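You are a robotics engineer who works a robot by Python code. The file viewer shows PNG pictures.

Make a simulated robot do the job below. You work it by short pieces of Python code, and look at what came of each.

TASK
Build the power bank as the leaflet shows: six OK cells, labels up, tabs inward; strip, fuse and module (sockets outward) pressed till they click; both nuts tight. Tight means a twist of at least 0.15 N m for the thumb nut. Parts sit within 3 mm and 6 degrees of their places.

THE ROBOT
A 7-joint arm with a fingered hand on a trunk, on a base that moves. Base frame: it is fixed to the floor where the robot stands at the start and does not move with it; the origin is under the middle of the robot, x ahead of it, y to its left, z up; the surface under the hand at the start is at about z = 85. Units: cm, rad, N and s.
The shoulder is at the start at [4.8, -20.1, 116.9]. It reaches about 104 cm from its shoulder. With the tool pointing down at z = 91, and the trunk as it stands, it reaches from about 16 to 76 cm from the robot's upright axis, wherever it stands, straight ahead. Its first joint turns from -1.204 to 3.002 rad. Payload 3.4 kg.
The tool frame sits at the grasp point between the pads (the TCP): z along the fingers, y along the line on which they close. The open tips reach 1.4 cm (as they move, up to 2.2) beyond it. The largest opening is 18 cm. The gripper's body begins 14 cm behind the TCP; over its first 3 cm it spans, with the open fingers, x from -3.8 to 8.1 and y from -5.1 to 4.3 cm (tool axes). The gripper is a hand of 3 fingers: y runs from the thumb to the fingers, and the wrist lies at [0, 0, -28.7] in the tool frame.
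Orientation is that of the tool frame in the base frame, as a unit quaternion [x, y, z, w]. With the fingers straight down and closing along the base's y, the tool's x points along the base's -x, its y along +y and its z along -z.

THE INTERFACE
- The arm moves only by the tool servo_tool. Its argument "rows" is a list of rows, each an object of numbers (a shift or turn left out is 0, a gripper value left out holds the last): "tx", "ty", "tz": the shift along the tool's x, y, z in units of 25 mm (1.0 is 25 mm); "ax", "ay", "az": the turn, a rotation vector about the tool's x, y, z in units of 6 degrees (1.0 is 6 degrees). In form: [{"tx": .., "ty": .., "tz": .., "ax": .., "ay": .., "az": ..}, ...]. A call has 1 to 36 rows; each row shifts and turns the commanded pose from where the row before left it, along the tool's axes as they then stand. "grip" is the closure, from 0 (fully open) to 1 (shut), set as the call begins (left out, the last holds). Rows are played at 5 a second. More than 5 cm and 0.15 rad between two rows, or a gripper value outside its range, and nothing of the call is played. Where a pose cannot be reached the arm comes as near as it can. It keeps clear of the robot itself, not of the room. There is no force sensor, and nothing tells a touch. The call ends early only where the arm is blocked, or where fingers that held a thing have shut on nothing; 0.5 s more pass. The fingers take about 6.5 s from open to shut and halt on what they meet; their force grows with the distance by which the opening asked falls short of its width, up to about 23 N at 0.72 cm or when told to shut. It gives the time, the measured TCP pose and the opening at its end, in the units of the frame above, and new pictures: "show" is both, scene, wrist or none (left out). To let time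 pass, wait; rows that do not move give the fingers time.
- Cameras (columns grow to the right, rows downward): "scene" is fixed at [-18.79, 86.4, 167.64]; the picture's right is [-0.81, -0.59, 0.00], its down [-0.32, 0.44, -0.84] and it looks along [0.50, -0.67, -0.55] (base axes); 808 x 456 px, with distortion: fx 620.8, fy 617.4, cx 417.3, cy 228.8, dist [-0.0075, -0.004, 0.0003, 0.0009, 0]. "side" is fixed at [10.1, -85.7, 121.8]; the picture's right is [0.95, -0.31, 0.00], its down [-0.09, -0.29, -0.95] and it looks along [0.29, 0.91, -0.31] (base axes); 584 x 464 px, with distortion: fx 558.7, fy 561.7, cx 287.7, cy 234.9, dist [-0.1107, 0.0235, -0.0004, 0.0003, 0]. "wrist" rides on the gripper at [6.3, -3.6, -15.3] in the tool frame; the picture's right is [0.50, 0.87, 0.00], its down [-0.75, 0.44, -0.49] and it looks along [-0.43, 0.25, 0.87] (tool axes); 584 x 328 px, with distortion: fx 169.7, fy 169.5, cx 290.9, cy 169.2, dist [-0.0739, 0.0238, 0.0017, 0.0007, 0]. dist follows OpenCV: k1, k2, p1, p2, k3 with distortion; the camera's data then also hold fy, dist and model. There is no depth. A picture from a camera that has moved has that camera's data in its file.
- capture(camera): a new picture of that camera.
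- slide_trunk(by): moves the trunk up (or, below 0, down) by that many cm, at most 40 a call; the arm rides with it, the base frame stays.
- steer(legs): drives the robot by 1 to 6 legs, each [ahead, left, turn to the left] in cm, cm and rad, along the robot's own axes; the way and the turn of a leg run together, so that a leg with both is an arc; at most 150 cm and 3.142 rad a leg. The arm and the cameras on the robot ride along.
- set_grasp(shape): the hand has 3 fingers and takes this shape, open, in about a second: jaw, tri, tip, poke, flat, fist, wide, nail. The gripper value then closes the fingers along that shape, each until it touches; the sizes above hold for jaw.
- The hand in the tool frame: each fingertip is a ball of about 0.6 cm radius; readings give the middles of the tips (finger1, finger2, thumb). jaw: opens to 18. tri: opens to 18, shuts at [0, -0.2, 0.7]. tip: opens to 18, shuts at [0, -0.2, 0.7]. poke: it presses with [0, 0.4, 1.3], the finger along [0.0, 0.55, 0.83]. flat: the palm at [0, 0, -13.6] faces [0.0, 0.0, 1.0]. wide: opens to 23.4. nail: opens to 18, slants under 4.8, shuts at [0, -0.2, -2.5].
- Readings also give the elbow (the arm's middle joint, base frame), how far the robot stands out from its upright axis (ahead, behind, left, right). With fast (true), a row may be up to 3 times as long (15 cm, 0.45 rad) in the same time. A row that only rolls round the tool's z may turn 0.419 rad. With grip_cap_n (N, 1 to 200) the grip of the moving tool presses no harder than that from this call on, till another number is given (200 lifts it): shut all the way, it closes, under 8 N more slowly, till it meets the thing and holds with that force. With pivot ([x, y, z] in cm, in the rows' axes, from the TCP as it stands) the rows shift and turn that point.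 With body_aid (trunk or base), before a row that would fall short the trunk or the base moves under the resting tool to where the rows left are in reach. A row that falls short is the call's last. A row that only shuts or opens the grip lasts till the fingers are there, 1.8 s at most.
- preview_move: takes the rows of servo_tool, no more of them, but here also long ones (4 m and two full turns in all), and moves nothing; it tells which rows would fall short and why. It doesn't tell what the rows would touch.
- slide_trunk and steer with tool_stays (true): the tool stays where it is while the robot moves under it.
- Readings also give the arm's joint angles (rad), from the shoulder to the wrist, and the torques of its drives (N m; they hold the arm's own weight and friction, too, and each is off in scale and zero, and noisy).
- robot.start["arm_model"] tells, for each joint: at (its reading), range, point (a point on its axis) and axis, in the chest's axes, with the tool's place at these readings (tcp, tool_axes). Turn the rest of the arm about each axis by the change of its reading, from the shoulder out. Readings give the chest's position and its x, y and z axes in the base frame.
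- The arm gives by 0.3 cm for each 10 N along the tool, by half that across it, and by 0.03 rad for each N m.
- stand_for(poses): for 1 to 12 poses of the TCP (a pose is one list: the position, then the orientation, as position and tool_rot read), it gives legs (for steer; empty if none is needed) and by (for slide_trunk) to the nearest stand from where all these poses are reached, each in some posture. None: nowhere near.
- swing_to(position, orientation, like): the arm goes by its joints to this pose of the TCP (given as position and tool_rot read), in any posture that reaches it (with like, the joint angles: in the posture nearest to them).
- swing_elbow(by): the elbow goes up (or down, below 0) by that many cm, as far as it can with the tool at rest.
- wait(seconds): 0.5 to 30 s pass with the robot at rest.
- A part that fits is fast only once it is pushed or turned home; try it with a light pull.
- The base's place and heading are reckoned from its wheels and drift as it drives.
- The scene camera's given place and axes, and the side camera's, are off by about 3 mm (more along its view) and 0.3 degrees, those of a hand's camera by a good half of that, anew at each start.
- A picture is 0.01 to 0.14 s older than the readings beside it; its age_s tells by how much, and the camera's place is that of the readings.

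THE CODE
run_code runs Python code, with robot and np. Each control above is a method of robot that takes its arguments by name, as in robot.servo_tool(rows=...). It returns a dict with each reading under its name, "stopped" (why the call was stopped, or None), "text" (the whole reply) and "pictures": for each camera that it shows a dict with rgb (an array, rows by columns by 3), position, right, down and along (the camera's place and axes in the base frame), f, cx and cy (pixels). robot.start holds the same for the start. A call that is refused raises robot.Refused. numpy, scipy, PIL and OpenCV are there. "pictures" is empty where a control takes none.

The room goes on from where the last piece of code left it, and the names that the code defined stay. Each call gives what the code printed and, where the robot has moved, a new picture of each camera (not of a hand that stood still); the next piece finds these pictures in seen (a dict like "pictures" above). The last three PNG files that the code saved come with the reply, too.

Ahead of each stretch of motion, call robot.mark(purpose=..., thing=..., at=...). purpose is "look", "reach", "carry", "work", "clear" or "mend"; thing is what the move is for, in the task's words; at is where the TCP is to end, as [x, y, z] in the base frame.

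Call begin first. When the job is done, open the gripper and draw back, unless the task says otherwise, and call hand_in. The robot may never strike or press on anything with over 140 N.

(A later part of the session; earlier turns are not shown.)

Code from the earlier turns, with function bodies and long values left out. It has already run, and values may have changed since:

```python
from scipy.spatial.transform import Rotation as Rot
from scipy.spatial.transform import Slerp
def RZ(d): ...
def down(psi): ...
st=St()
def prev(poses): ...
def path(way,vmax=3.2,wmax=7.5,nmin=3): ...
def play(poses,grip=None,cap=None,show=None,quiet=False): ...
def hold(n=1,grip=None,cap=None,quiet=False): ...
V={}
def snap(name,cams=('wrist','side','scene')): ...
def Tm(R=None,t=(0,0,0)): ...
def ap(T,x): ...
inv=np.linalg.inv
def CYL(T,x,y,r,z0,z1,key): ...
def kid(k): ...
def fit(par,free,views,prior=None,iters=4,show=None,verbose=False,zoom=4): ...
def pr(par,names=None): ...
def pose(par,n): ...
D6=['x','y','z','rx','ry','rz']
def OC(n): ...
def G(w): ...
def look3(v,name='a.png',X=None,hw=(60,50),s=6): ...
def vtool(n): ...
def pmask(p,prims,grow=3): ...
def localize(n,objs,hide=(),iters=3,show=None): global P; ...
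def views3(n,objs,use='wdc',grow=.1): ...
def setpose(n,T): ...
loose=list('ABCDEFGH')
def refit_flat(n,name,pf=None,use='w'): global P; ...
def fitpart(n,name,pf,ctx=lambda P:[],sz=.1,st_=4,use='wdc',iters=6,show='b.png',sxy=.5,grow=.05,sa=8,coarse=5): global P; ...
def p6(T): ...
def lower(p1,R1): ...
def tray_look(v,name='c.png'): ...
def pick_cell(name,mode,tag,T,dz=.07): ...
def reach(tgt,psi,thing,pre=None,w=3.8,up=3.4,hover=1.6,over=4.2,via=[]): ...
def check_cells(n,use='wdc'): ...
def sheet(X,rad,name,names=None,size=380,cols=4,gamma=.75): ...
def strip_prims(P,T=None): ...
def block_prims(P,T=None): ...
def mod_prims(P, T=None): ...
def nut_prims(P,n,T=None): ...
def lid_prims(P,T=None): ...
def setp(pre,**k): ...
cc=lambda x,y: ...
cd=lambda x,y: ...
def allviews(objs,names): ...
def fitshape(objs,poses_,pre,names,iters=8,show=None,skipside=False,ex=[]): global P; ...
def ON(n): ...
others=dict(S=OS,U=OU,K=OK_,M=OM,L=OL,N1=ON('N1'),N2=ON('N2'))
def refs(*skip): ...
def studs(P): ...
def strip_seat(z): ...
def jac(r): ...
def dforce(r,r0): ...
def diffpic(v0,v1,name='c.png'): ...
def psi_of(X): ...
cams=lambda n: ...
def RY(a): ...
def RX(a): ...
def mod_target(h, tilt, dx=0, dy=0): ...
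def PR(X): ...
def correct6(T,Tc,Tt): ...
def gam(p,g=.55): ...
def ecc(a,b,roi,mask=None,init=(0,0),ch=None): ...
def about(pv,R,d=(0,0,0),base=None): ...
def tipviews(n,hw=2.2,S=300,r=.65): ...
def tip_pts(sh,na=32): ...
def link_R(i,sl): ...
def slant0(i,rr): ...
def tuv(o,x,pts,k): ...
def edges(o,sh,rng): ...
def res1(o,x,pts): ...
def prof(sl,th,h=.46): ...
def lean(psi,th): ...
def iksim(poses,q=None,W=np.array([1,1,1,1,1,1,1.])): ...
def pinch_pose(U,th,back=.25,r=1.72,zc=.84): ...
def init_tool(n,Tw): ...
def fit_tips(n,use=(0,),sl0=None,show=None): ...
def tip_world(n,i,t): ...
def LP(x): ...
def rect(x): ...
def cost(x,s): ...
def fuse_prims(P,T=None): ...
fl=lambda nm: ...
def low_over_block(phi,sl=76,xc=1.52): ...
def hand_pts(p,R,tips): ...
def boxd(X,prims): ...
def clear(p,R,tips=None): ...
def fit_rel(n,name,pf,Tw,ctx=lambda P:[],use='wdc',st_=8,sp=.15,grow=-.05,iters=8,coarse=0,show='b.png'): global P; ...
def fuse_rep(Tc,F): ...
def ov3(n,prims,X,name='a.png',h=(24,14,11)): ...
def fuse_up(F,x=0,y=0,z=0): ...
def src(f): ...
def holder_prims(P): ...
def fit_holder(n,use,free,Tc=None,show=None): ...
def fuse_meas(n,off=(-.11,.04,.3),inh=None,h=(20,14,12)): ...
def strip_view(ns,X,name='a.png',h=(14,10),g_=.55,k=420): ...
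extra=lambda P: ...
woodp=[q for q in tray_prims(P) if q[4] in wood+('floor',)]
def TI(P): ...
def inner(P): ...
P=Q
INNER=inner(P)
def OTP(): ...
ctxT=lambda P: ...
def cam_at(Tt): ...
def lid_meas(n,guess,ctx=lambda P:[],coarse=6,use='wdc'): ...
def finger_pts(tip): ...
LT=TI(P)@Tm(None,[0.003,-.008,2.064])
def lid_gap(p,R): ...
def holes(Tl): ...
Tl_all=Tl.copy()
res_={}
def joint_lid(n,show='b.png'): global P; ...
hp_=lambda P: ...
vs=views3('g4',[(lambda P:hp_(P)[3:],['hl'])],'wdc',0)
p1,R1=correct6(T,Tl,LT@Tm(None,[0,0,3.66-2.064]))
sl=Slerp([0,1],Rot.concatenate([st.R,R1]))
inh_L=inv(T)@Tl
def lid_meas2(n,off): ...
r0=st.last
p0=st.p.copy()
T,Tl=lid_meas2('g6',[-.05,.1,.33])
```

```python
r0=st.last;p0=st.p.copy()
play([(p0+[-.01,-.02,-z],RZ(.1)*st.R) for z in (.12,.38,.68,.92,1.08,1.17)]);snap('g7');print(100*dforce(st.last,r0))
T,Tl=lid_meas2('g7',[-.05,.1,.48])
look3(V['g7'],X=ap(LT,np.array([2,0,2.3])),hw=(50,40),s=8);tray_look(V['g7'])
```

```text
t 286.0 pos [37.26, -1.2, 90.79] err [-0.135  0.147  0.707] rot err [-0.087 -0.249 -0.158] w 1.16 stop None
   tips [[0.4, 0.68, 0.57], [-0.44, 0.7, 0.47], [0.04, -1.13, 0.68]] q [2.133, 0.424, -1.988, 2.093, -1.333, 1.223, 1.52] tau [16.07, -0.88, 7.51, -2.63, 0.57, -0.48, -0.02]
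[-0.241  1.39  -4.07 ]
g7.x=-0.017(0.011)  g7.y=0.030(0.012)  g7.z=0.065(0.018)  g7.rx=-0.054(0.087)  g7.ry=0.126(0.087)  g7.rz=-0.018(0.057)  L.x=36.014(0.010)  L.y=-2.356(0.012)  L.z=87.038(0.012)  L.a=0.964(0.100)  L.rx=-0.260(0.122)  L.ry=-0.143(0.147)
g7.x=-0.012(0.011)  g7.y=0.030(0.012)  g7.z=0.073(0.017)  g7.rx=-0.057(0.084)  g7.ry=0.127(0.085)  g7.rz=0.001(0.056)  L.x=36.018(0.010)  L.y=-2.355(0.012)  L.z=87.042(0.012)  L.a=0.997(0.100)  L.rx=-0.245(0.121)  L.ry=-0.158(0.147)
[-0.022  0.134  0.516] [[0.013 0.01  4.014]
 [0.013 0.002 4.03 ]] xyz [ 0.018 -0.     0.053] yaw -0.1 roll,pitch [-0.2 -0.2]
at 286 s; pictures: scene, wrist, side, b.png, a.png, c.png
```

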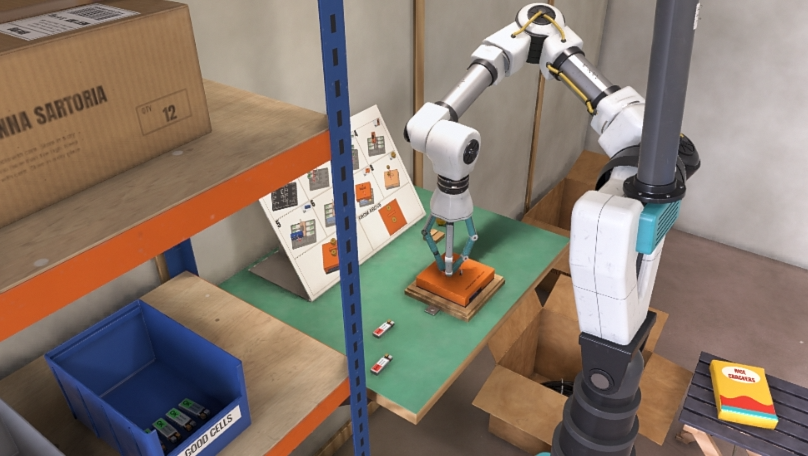

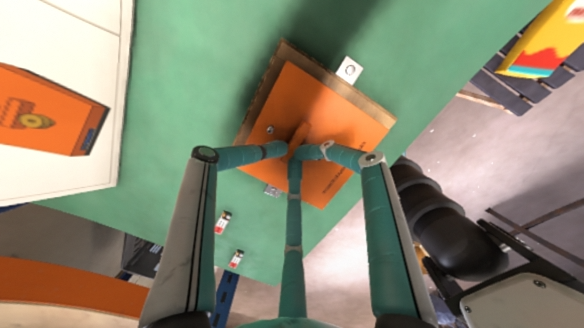

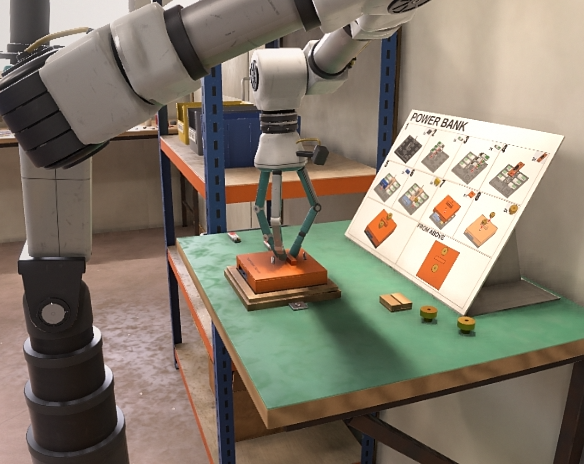

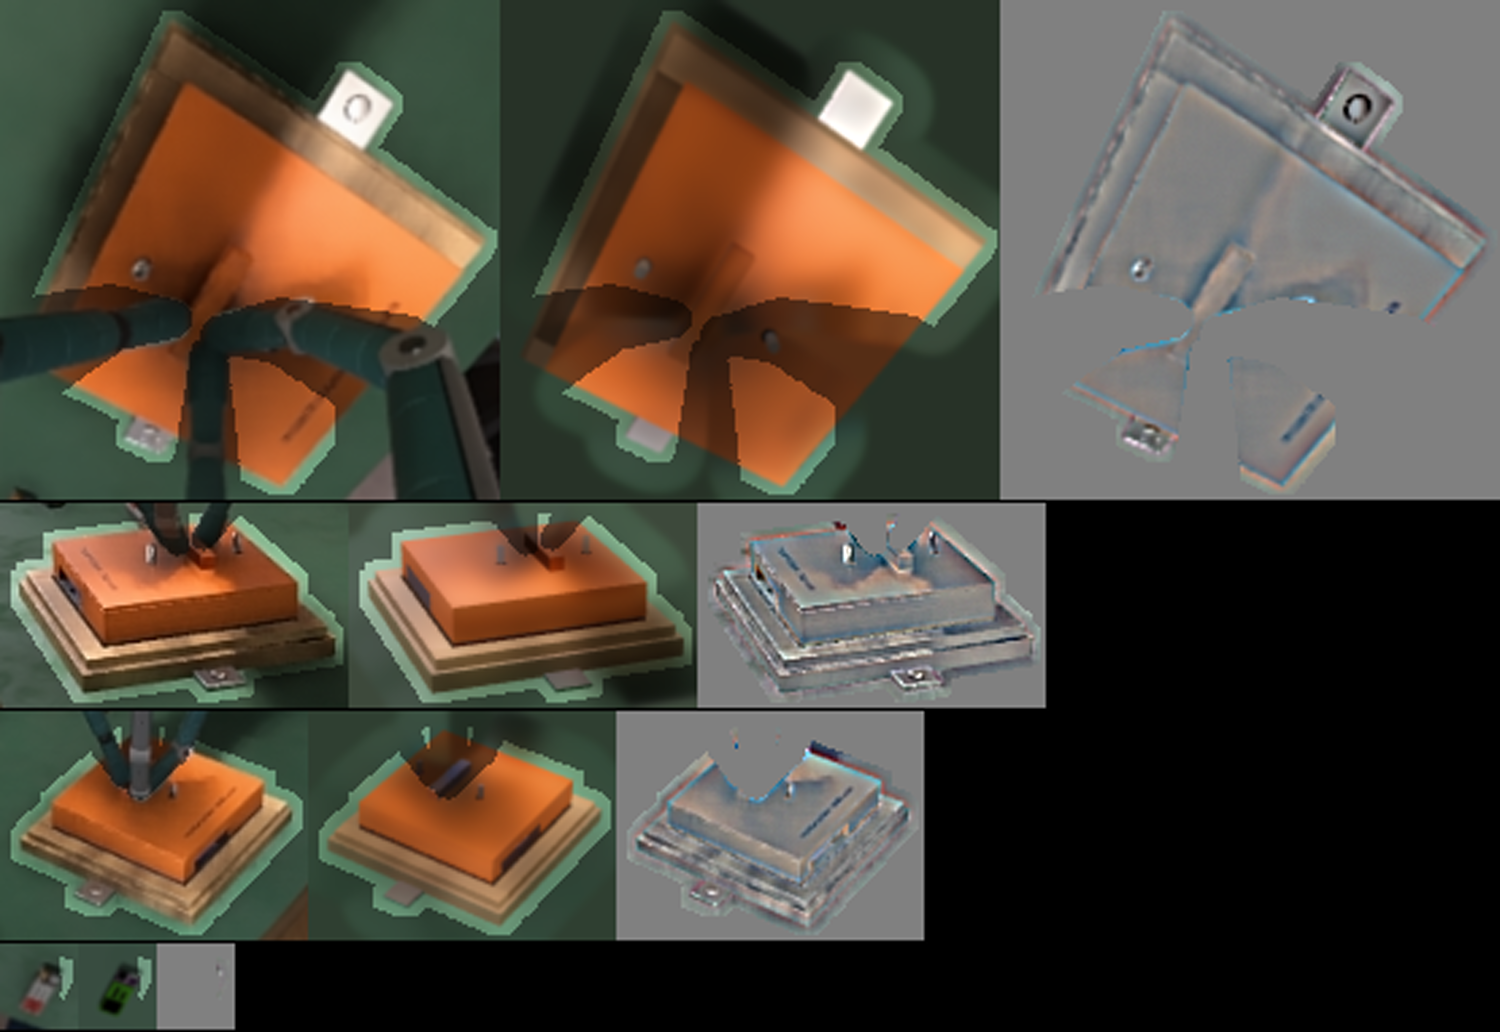

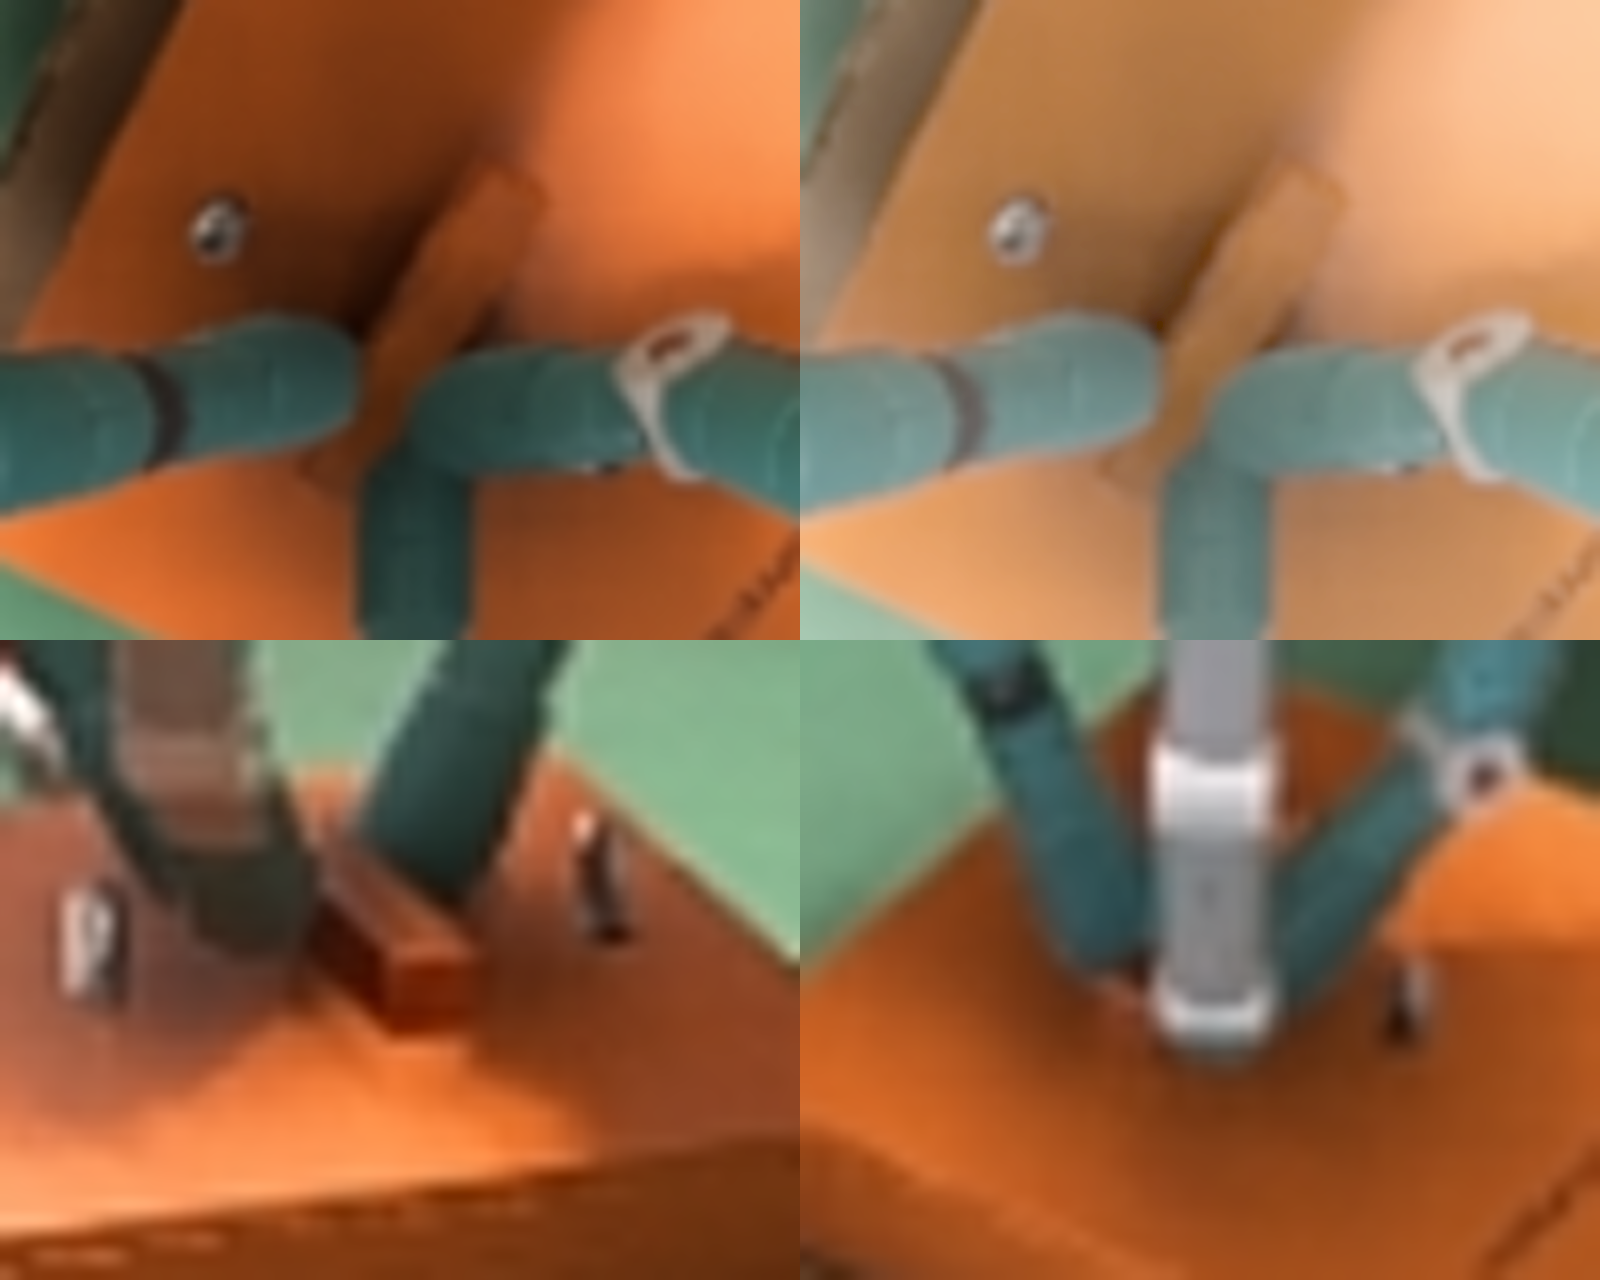

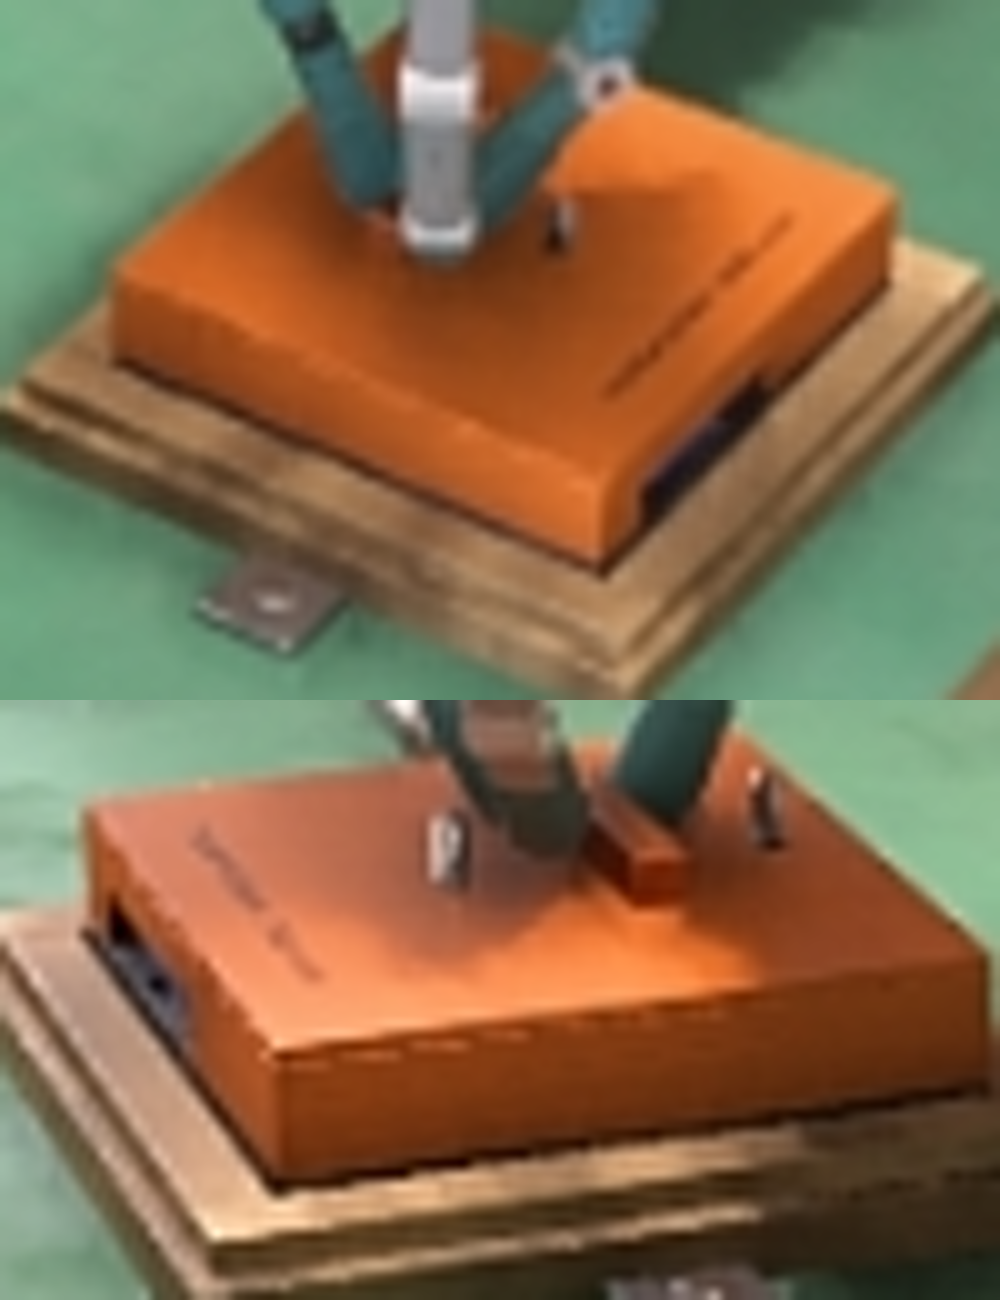

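```python
LS=Tl.copy()
robot.mark(purpose='clear',thing='lid',at=np.round(st.p+[0,0,3],2).tolist())
p0=st.p.copy()
play([(p0+[0,0,.12],st.R),(p0+[0,0,.2],st.R)]+[(p0+[0,0,.22],st.R)]*3,grip=G(2.7),cap=15)
print(st.last["joints allow a turn about the tool's z of"])
tq=np.array([robot.capture(camera='wrist').get('joint torques',[np.nan]*7) for i in range(6)]);print(tq)
```

```text
t 287.7 pos [37.38, -1.3, 90.74] err [-0.015  0.047  0.437] rot err [-0.009 -0.008 -0.241] w 2.9 stop None
   tips [[1.9, 1.13, 0.8], [-1.84, 0.93, 0.65], [-0.01, -2.03, 0.64]] q [2.133, 0.428, -1.986, 2.089, -1.328, 1.227, 1.515] tau [16.52, 0.88, 7.05, -2.16, 0.46, -0.39, -0.07]
[1.92, -4.538]
[[nan nan nan nan nan nan nan]
 [nan nan nan nan nan nan nan]
 [nan nan nan nan nan nan nan]
 [nan nan nan nan nan nan nan]
 [nan nan nan nan nan nan nan]
 [nan nan nan nan nan nan nan]]
at 288 s; pictures: scene, wrist, side
```

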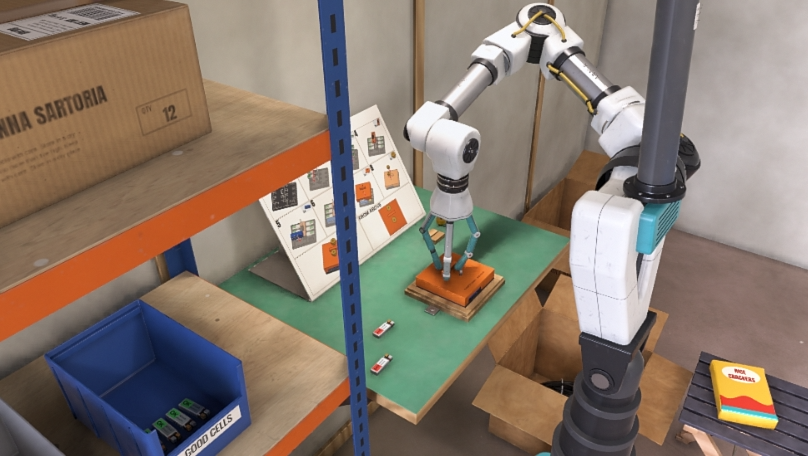

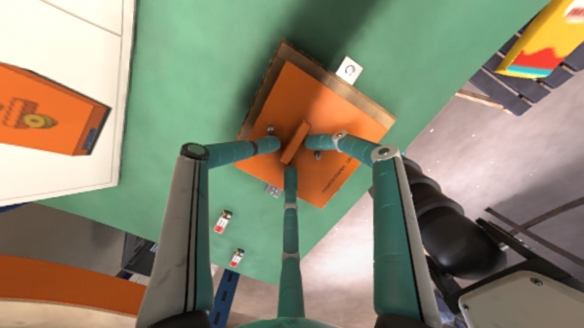

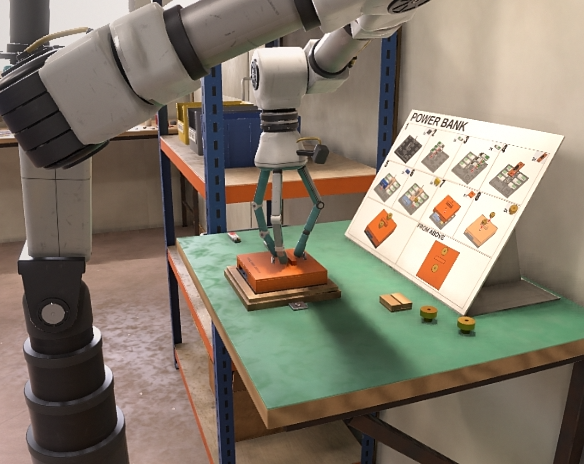

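```python
others.pop('L',None)
LIDP=lid_prims(P,LS)
def OTP(): return (lambda P:woodp+[q for q in INNER if q[4] in('rim','stud','stud2','mb')]+LIDP,['T'])
ctxT=lambda P:OTP()[0](P)
off=np.array([-.08,0.0,.22])
gN=np.array([P['N1.x'],P['N1.y'],P['W.z']+1.42+.7]);R1=down(150)
p0=st.p.copy()
pp=path([(p0+[0,0,2.8],st.R),([43.5,-9.0,93.3],down(115)),(gN+[-.6,.8,4.4],R1),(gN+[0,0,1.9]-off,R1)],vmax=1.9)
tp=[[2.2,1.27,.7],[-2.2,1.27,.7],[0,-2.55,.7]]
print([round(min(clear(p+off,R,tp).values()),1) for p,R in pp],prev(pp)['text'][:30])
play(pp[:2],quiet=True)
robot.mark(purpose='reach',thing='thumb nut',at=np.round(gN,2).tolist())
play(pp[2:],grip=G(3.7));snap('n1')
init_tool('n1',Tm(st.R,st.p+off));T=localize('n1',refs(),[],iters=4)
refit_flat('n1','N1',lambda P:nut_prims(P,'N1'))
look3(V['n1'],X=gN+[0,0,-.5],hw=(50,40),s=8)
```

```text
[np.float64(-0.0), np.float64(1.0), np.float64(1.6), np.float64(1.7), np.float64(1.8), np.float64(2.1), np.float64(2.7), np.float64(2.7), np.float64(2.7), np.float64(3.5), np.float64(4.8), np.float64(5.9), np.float64(4.7), np.float64(4.0), np.float64(3.7), np.float64(3.2), np.float64(2.2), np.float64(1.4), np.float64(1.0)] every row is in reach
fingerti
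t 292.5 pos [52.69, -21.55, 89.28] err [-0.168  0.084  0.555] rot err [-0.162  0.281 -0.128] w 3.69 stop None
   tips [[2.2, 1.26, 0.83], [-2.25, 1.32, 0.7], [0.0, -2.48, 0.69]] q [2.009, 0.892, -2.004, 1.742, -1.389, 1.384, -0.26] tau [19.0, -2.08, 9.85, -1.78, 0.73, -0.24, 0.03]
n1.x=-0.229(0.009)  n1.y=-0.115(0.006)  n1.z=-0.118(0.016)  n1.rx=0.363(0.034)  n1.ry=-0.092(0.060)  n1.rz=0.043(0.020)
tool [ 52.643 -21.679  88.975] minus cmd [-0.215 -0.045  0.251]
N1.x=52.831(0.013)  N1.y=-21.650(0.014)  N1.a=0.000(10.000)
at 292 s; pictures: scene, wrist, side, b.png, a.png
```

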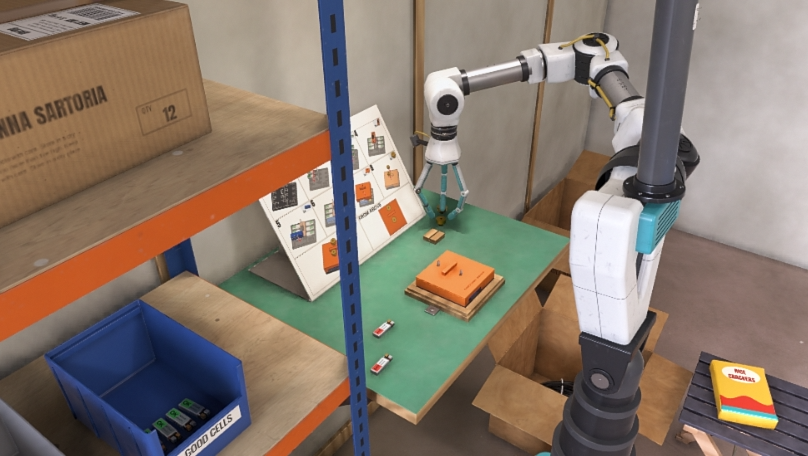

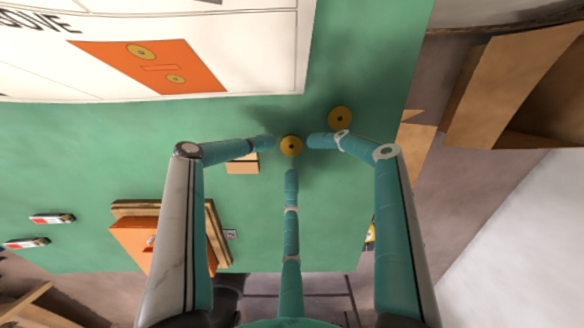

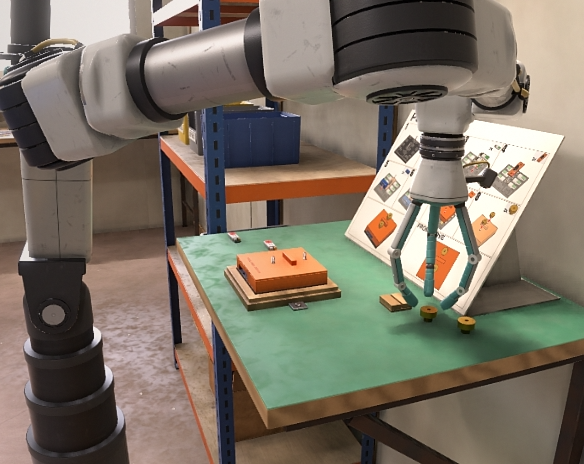

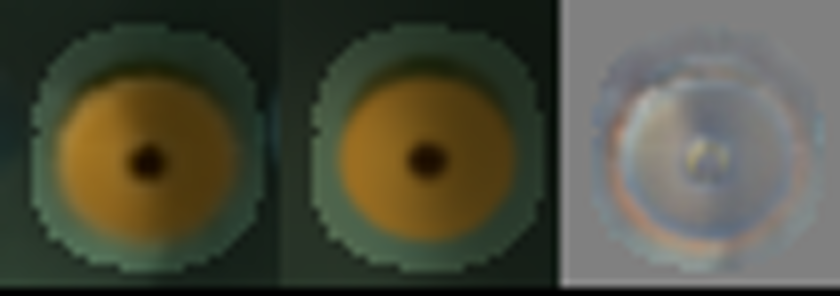

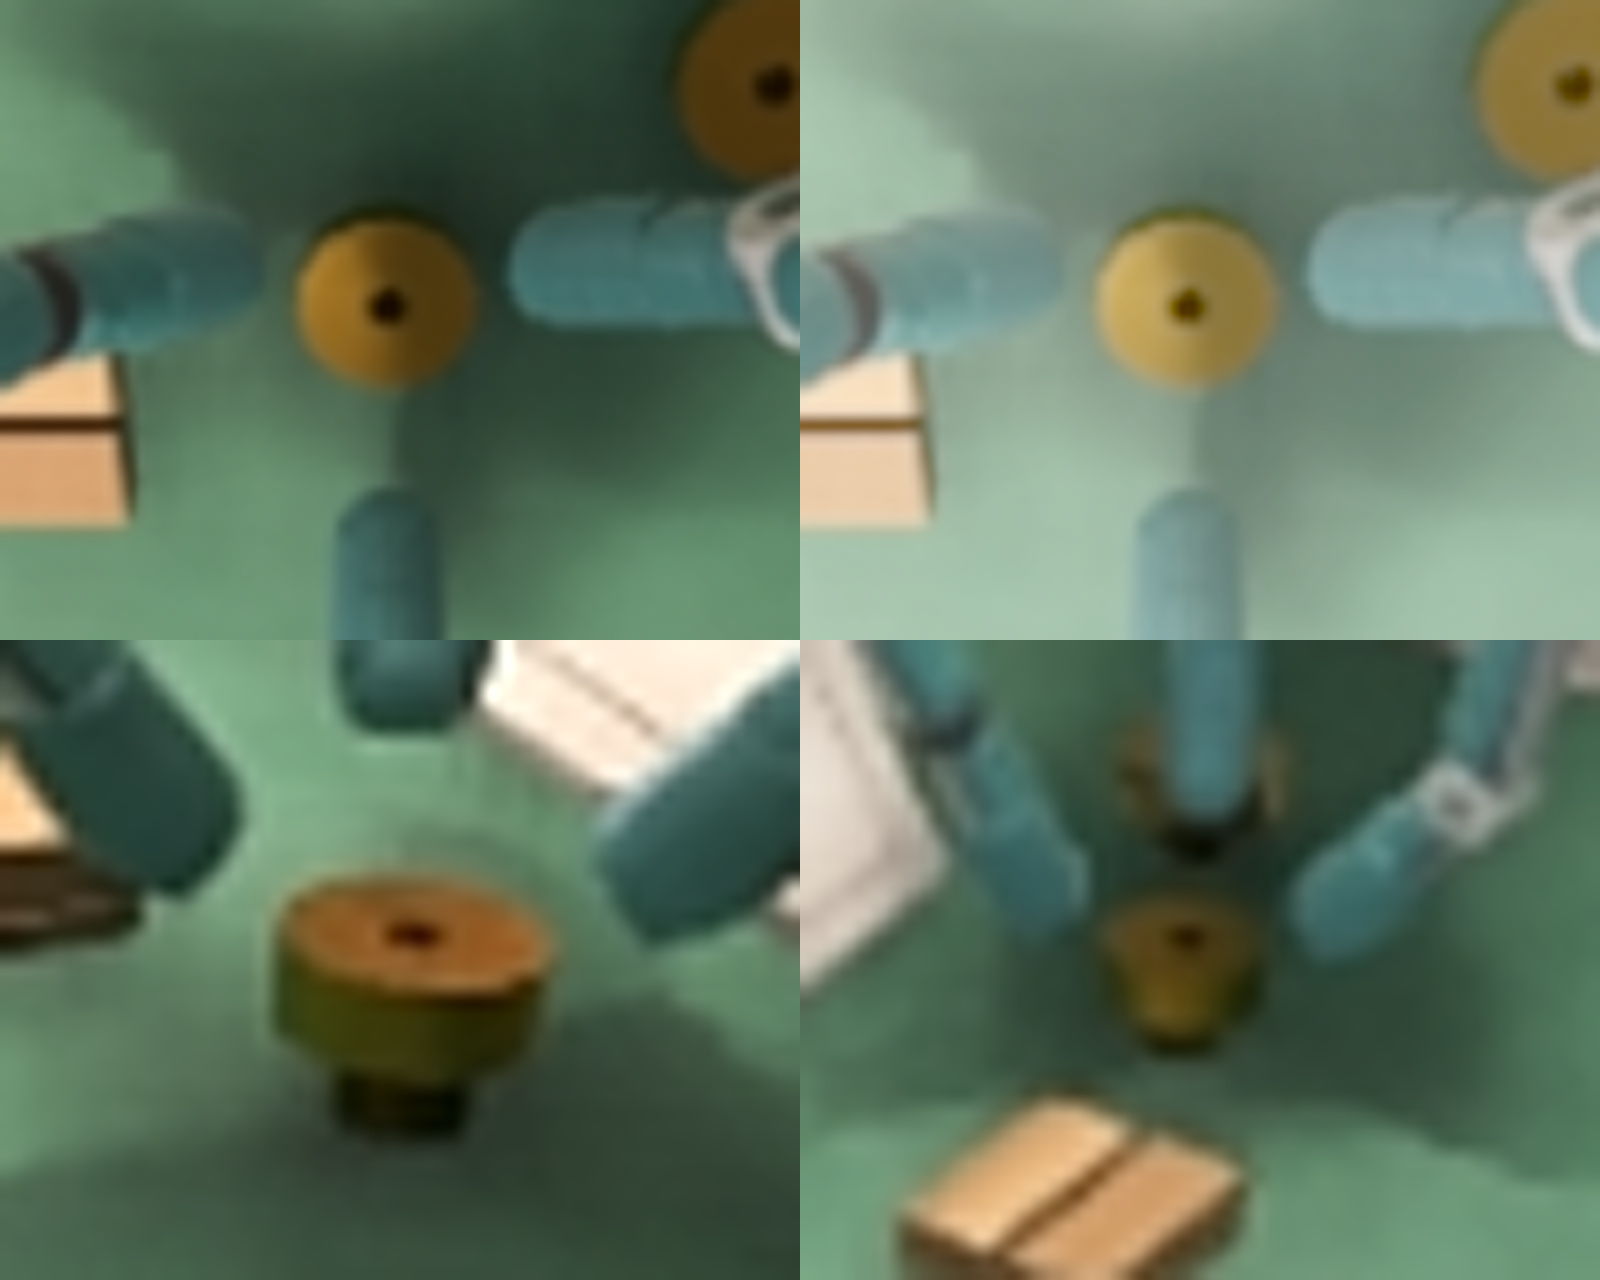

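```python
gN=np.array([P['N1.x']-.01,P['N1.y'],P['W.z']+1.40+.7])
d=gN-T[:3,3];print(d);r0=st.last
lower(st.p+d,st.R);snap('n2')
init_tool('n2',Tm(st.R,st.p+[-.2,-.04,.25]));T=localize('n2',refs(),[],iters=4)
refit_flat('n2','N1',lambda P:nut_prims(P,'N1'))
e=np.array([P['N1.x'],P['N1.y']])-ap(T,np.mean(st.last['fingertips'],0))[:2];print('nut minus tips centre',e)
if np.abs(e).max()<.16:
    hold(1,grip=1,cap=10);snap('n3');look3(V['n3'],X=gN+[0,0,-.5],hw=(50,40),s=8)
```

```text
[ 0.178  0.029 -1.951]
t 293.9 pos [52.96, -21.48, 87.22] err [-0.076  0.125  0.446] rot err [-0.192  0.17  -0.128] w 3.69 stop None
   tips [[2.2, 1.26, 0.83], [-2.25, 1.32, 0.7], [0.0, -2.48, 0.69]] q [1.976, 0.887, -2.009, 1.735, -1.412, 1.354, -0.257] tau [19.22, -2.1, 9.98, -1.5, 0.79, -0.2, -0.01]
n2.x=-0.254(0.008)  n2.y=-0.097(0.005)  n2.z=-0.141(0.013)  n2.rx=0.305(0.031)  n2.ry=-0.160(0.054)  n2.rz=0.005(0.018)
tool [ 52.833 -21.659  87.08 ] minus cmd [-0.203 -0.054  0.306]
N1.x=52.815(0.011)  N1.y=-21.664(0.011)  N1.a=0.000(10.000)
nut minus tips centre [0.013 0.012]
t 295.4 pos [52.92, -21.7, 87.22] err [-0.116 -0.095  0.446] rot err [-0.162  0.281 -0.128] w 2.07 stop None
   tips [[1.22, 0.8, 0.59], [-1.35, 0.94, 0.68], [-0.05, -1.53, 0.65]] q [1.974, 0.887, -2.011, 1.735, -1.412, 1.353, -0.257] tau [19.64, -1.92, 10.01, -1.91, 0.83, -0.17, -0.03]
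at 295 s; pictures: scene, wrist, side, b.png, a.png
```

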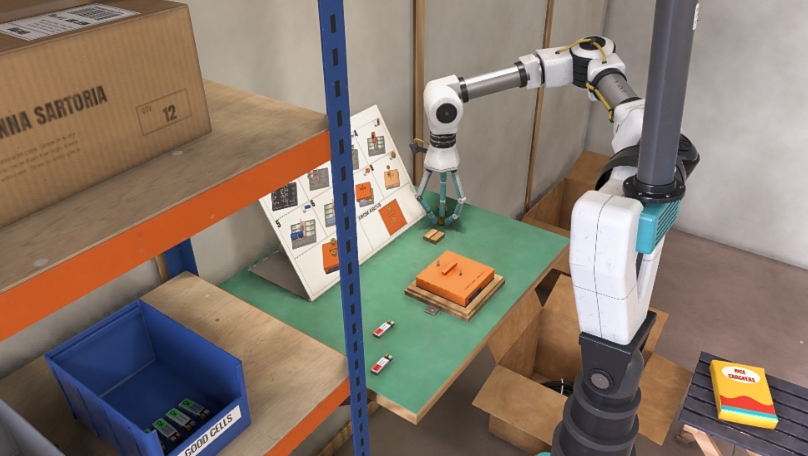

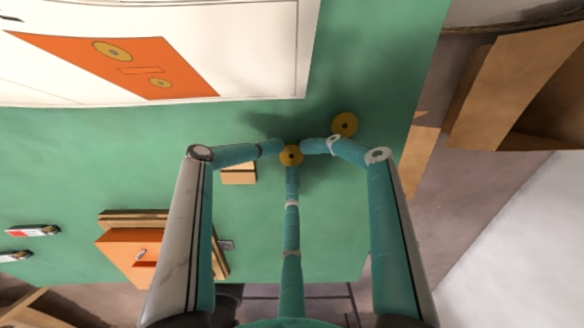

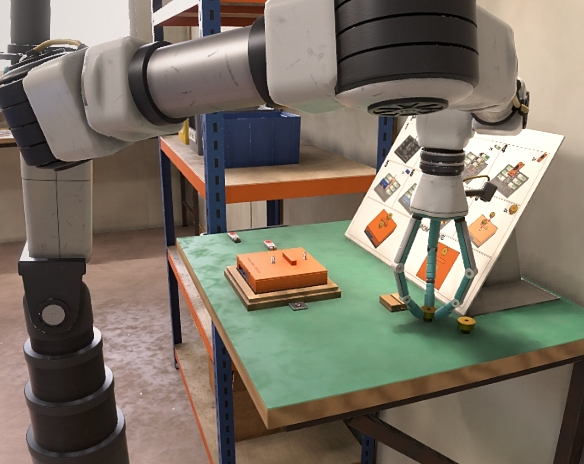

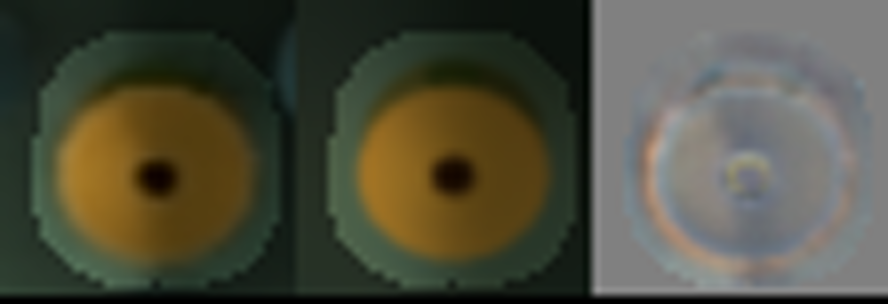

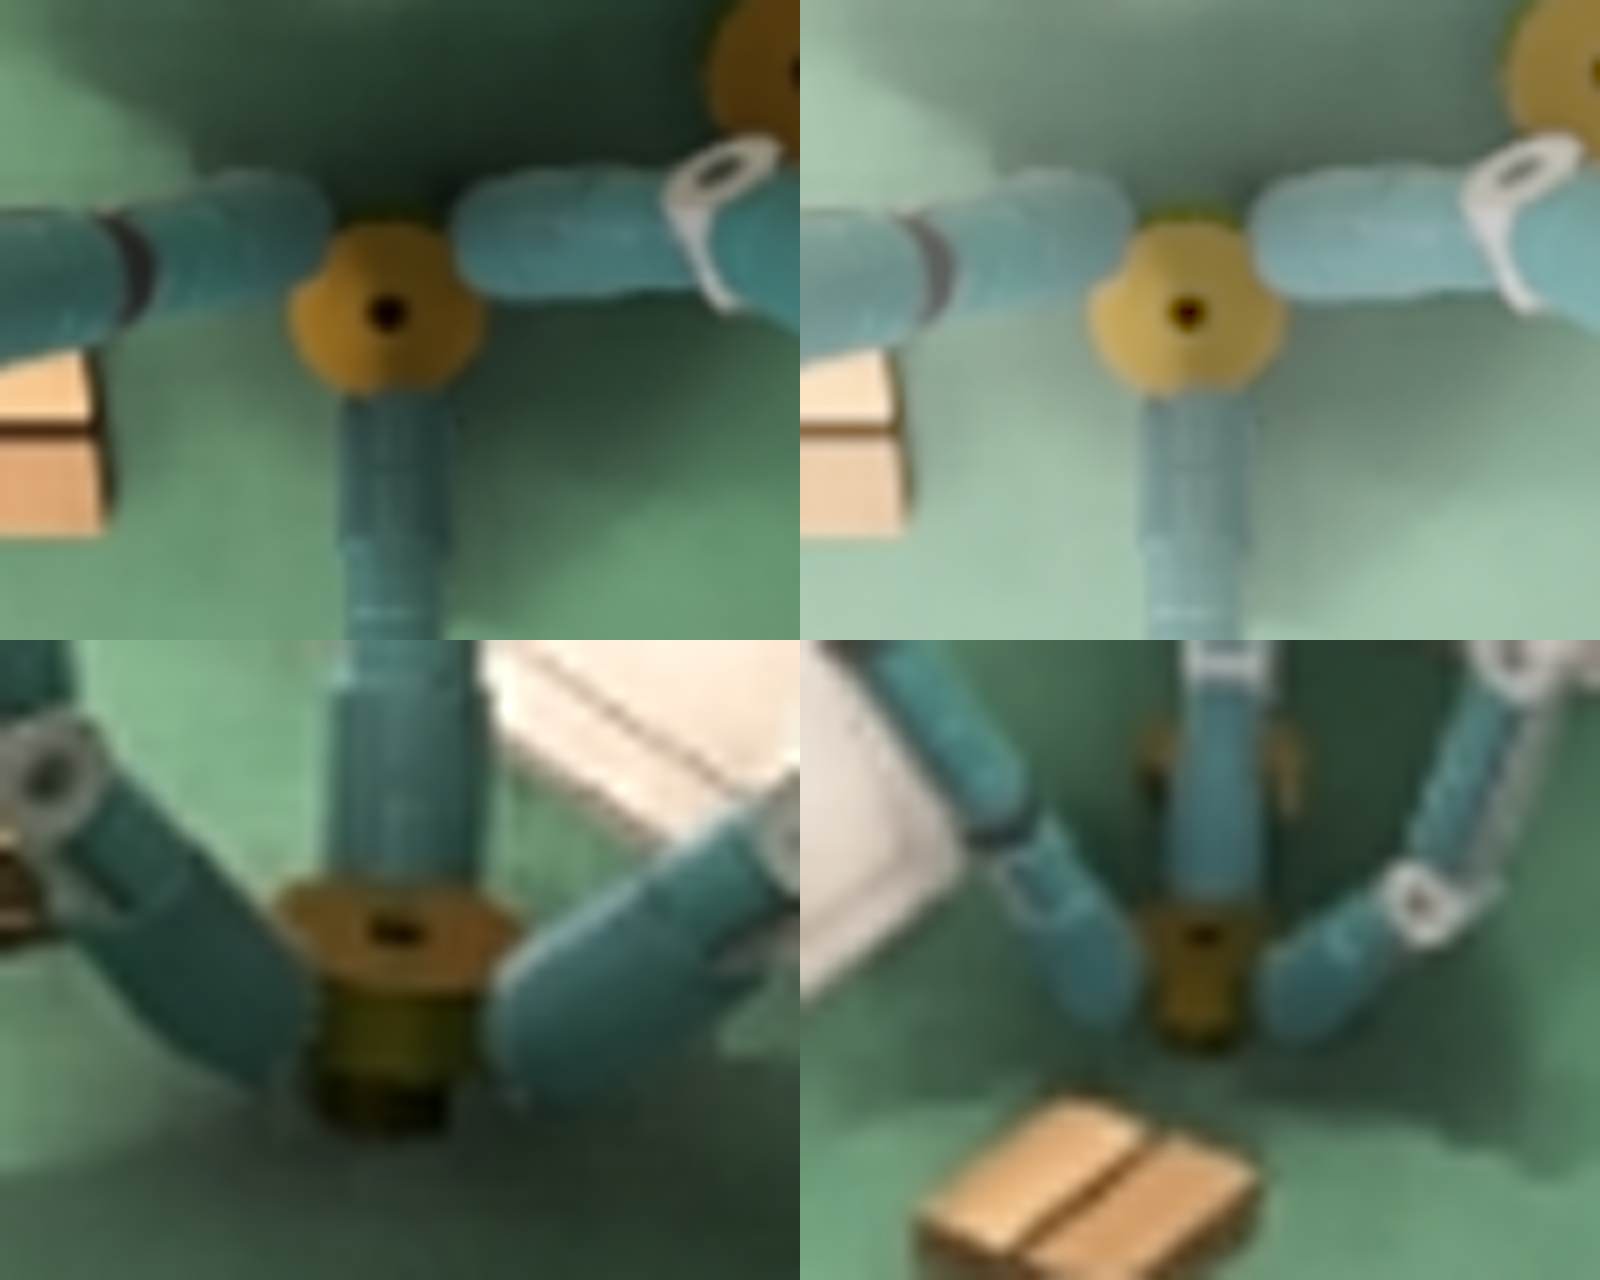

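```python
init_tool('n3',Tm(st.R,st.p+[-.2,-.05,.3]));others.pop('N1',None);T=localize('n3',refs(),nut_prims(P,'N1'),iters=4)
for k in ('z','rx','ry'): P.setdefault('N1.'+k,P['W.z'] if k=='z' else 0.)
Tn=fitpart('n3','N1',lambda P:nut_prims(P,'N1'),coarse=0,show=None);inh_N=inv(T)@Tn;print('in hand',inh_N[:3,3],inh_N[:3,2])
setpose('L',LS);LS=fitpart('n3','L',lid_prims,ctx=lambda P:woodp+INNER,coarse=0,use='dc',show=None);print(p6(inv(LT)@LS));LIDP=lid_prims(P,LS)
print('side shift of studs vs g0',[ecc(V['g0']['side'],V['n3']['side'],roi) for roi in ((268,253,278,262),(300,249,310,258))] if 0 else '')
def stud2(P): return [CYL(TI(P),P['q.x%d'%i]+P['qq.x%d'%i],P['q.y%d'%i]+P['qq.y%d'%i],.24,4.2,5.4,'qs%d'%i) for i in(0,1)]
for i in(0,1): P['qq.x%d'%i]=P['qq.y%d'%i]=0.
ST=[ap(TI(P),np.array([P['q.x%d'%i],P['q.y%d'%i],5.42])) for i in(0,1)];print(ST,[ap(LS,np.array([1.614+s*2.793,0,2.138])) for s in(-1,1)])
R1=down(277);off=np.array([-.04,.12,.28]);p1=ST[1]+[0,0,.75]-R1.apply(inh_N[:3,3])-off;p0=st.p.copy()
pp=path([(p0+[-.2,.3,3.0],st.R),([49,-15.5,94.0],down(185)),(p1+[1.2,-2,1.6],down(270)),(p1,R1)],vmax=1.9)
print([round(min(clear(p+off,R).values()),1) for p,R in pp],prev(pp)['text'][:30])
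robot.mark(purpose='carry',thing='thumb nut',at=np.round(ST[1]+[0,0,2],2).tolist())
play(pp);snap('n4')
look3(V['n4'],X=ST[1]+[0,0,1],hw=(50,40),s=8)
```

```text
n3.x=-0.297(0.009)  n3.y=-0.054(0.007)  n3.z=-0.040(0.014)  n3.rx=0.311(0.029)  n3.ry=-0.195(0.047)  n3.rz=0.010(0.017)
tool [ 52.856 -21.666  87.064] minus cmd [-0.18  -0.061  0.29 ]
N1.x=52.786(0.040)  N1.y=-21.685(0.041)  N1.z=84.985(0.028)  N1.a=1.506(5.787)  N1.rx=-0.661(1.450)  N1.ry=-0.936(1.323)
in hand [-0.048  0.057  2.079] [-0.021 -0.004 -1.   ]
L.x=36.047(0.009)  L.y=-2.317(0.012)  L.z=87.056(0.006)  L.a=0.668(0.129)  L.rx=-0.145(0.106)  L.ry=-0.227(0.115)
xyz [0.048 0.037 0.067] yaw -0.4 roll,pitch [-0.1 -0.2]
side shift of studs vs g0 
[array([34.805, -2.385, 90.345]), array([40.423, -2.266, 90.345])] [array([34.86 , -2.326, 89.189]), array([40.445, -2.26 , 89.212])]
[np.float64(-0.4), np.float64(1.0), np.float64(2.3), np.float64(3.2), np.float64(4.3), np.float64(5.5), np.float64(7.0), np.float64(7.9), np.float64(7.2), np.float64(6.3), np.float64(5.5), np.float64(4.8), np.float64(4.3), np.float64(4.0), np.float64(3.9), np.float64(3.9), np.float64(4.0), np.float64(3.8), np.float64(3.3), np.float64(2.5), np.float64(1.9), np.float64(1.7)] every row is in reach
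fingerti
t 300.3 pos [40.29, -2.35, 93.22] err [-0.11  -0.004  0.326] rot err [-0.162 -0.01  -0.105] w 2.03 stop None
   tips [[1.3, 0.78, 0.67], [-1.4, 0.84, 0.77], [0.03, -1.62, 0.66]] q [1.96, 0.541, -1.766, 2.004, -1.363, 1.435, -1.838] tau [18.52, 0.41, 9.7, -1.86, 0.88, -0.17, -0.17]
at 300 s; pictures: scene, wrist, side, a.png
```

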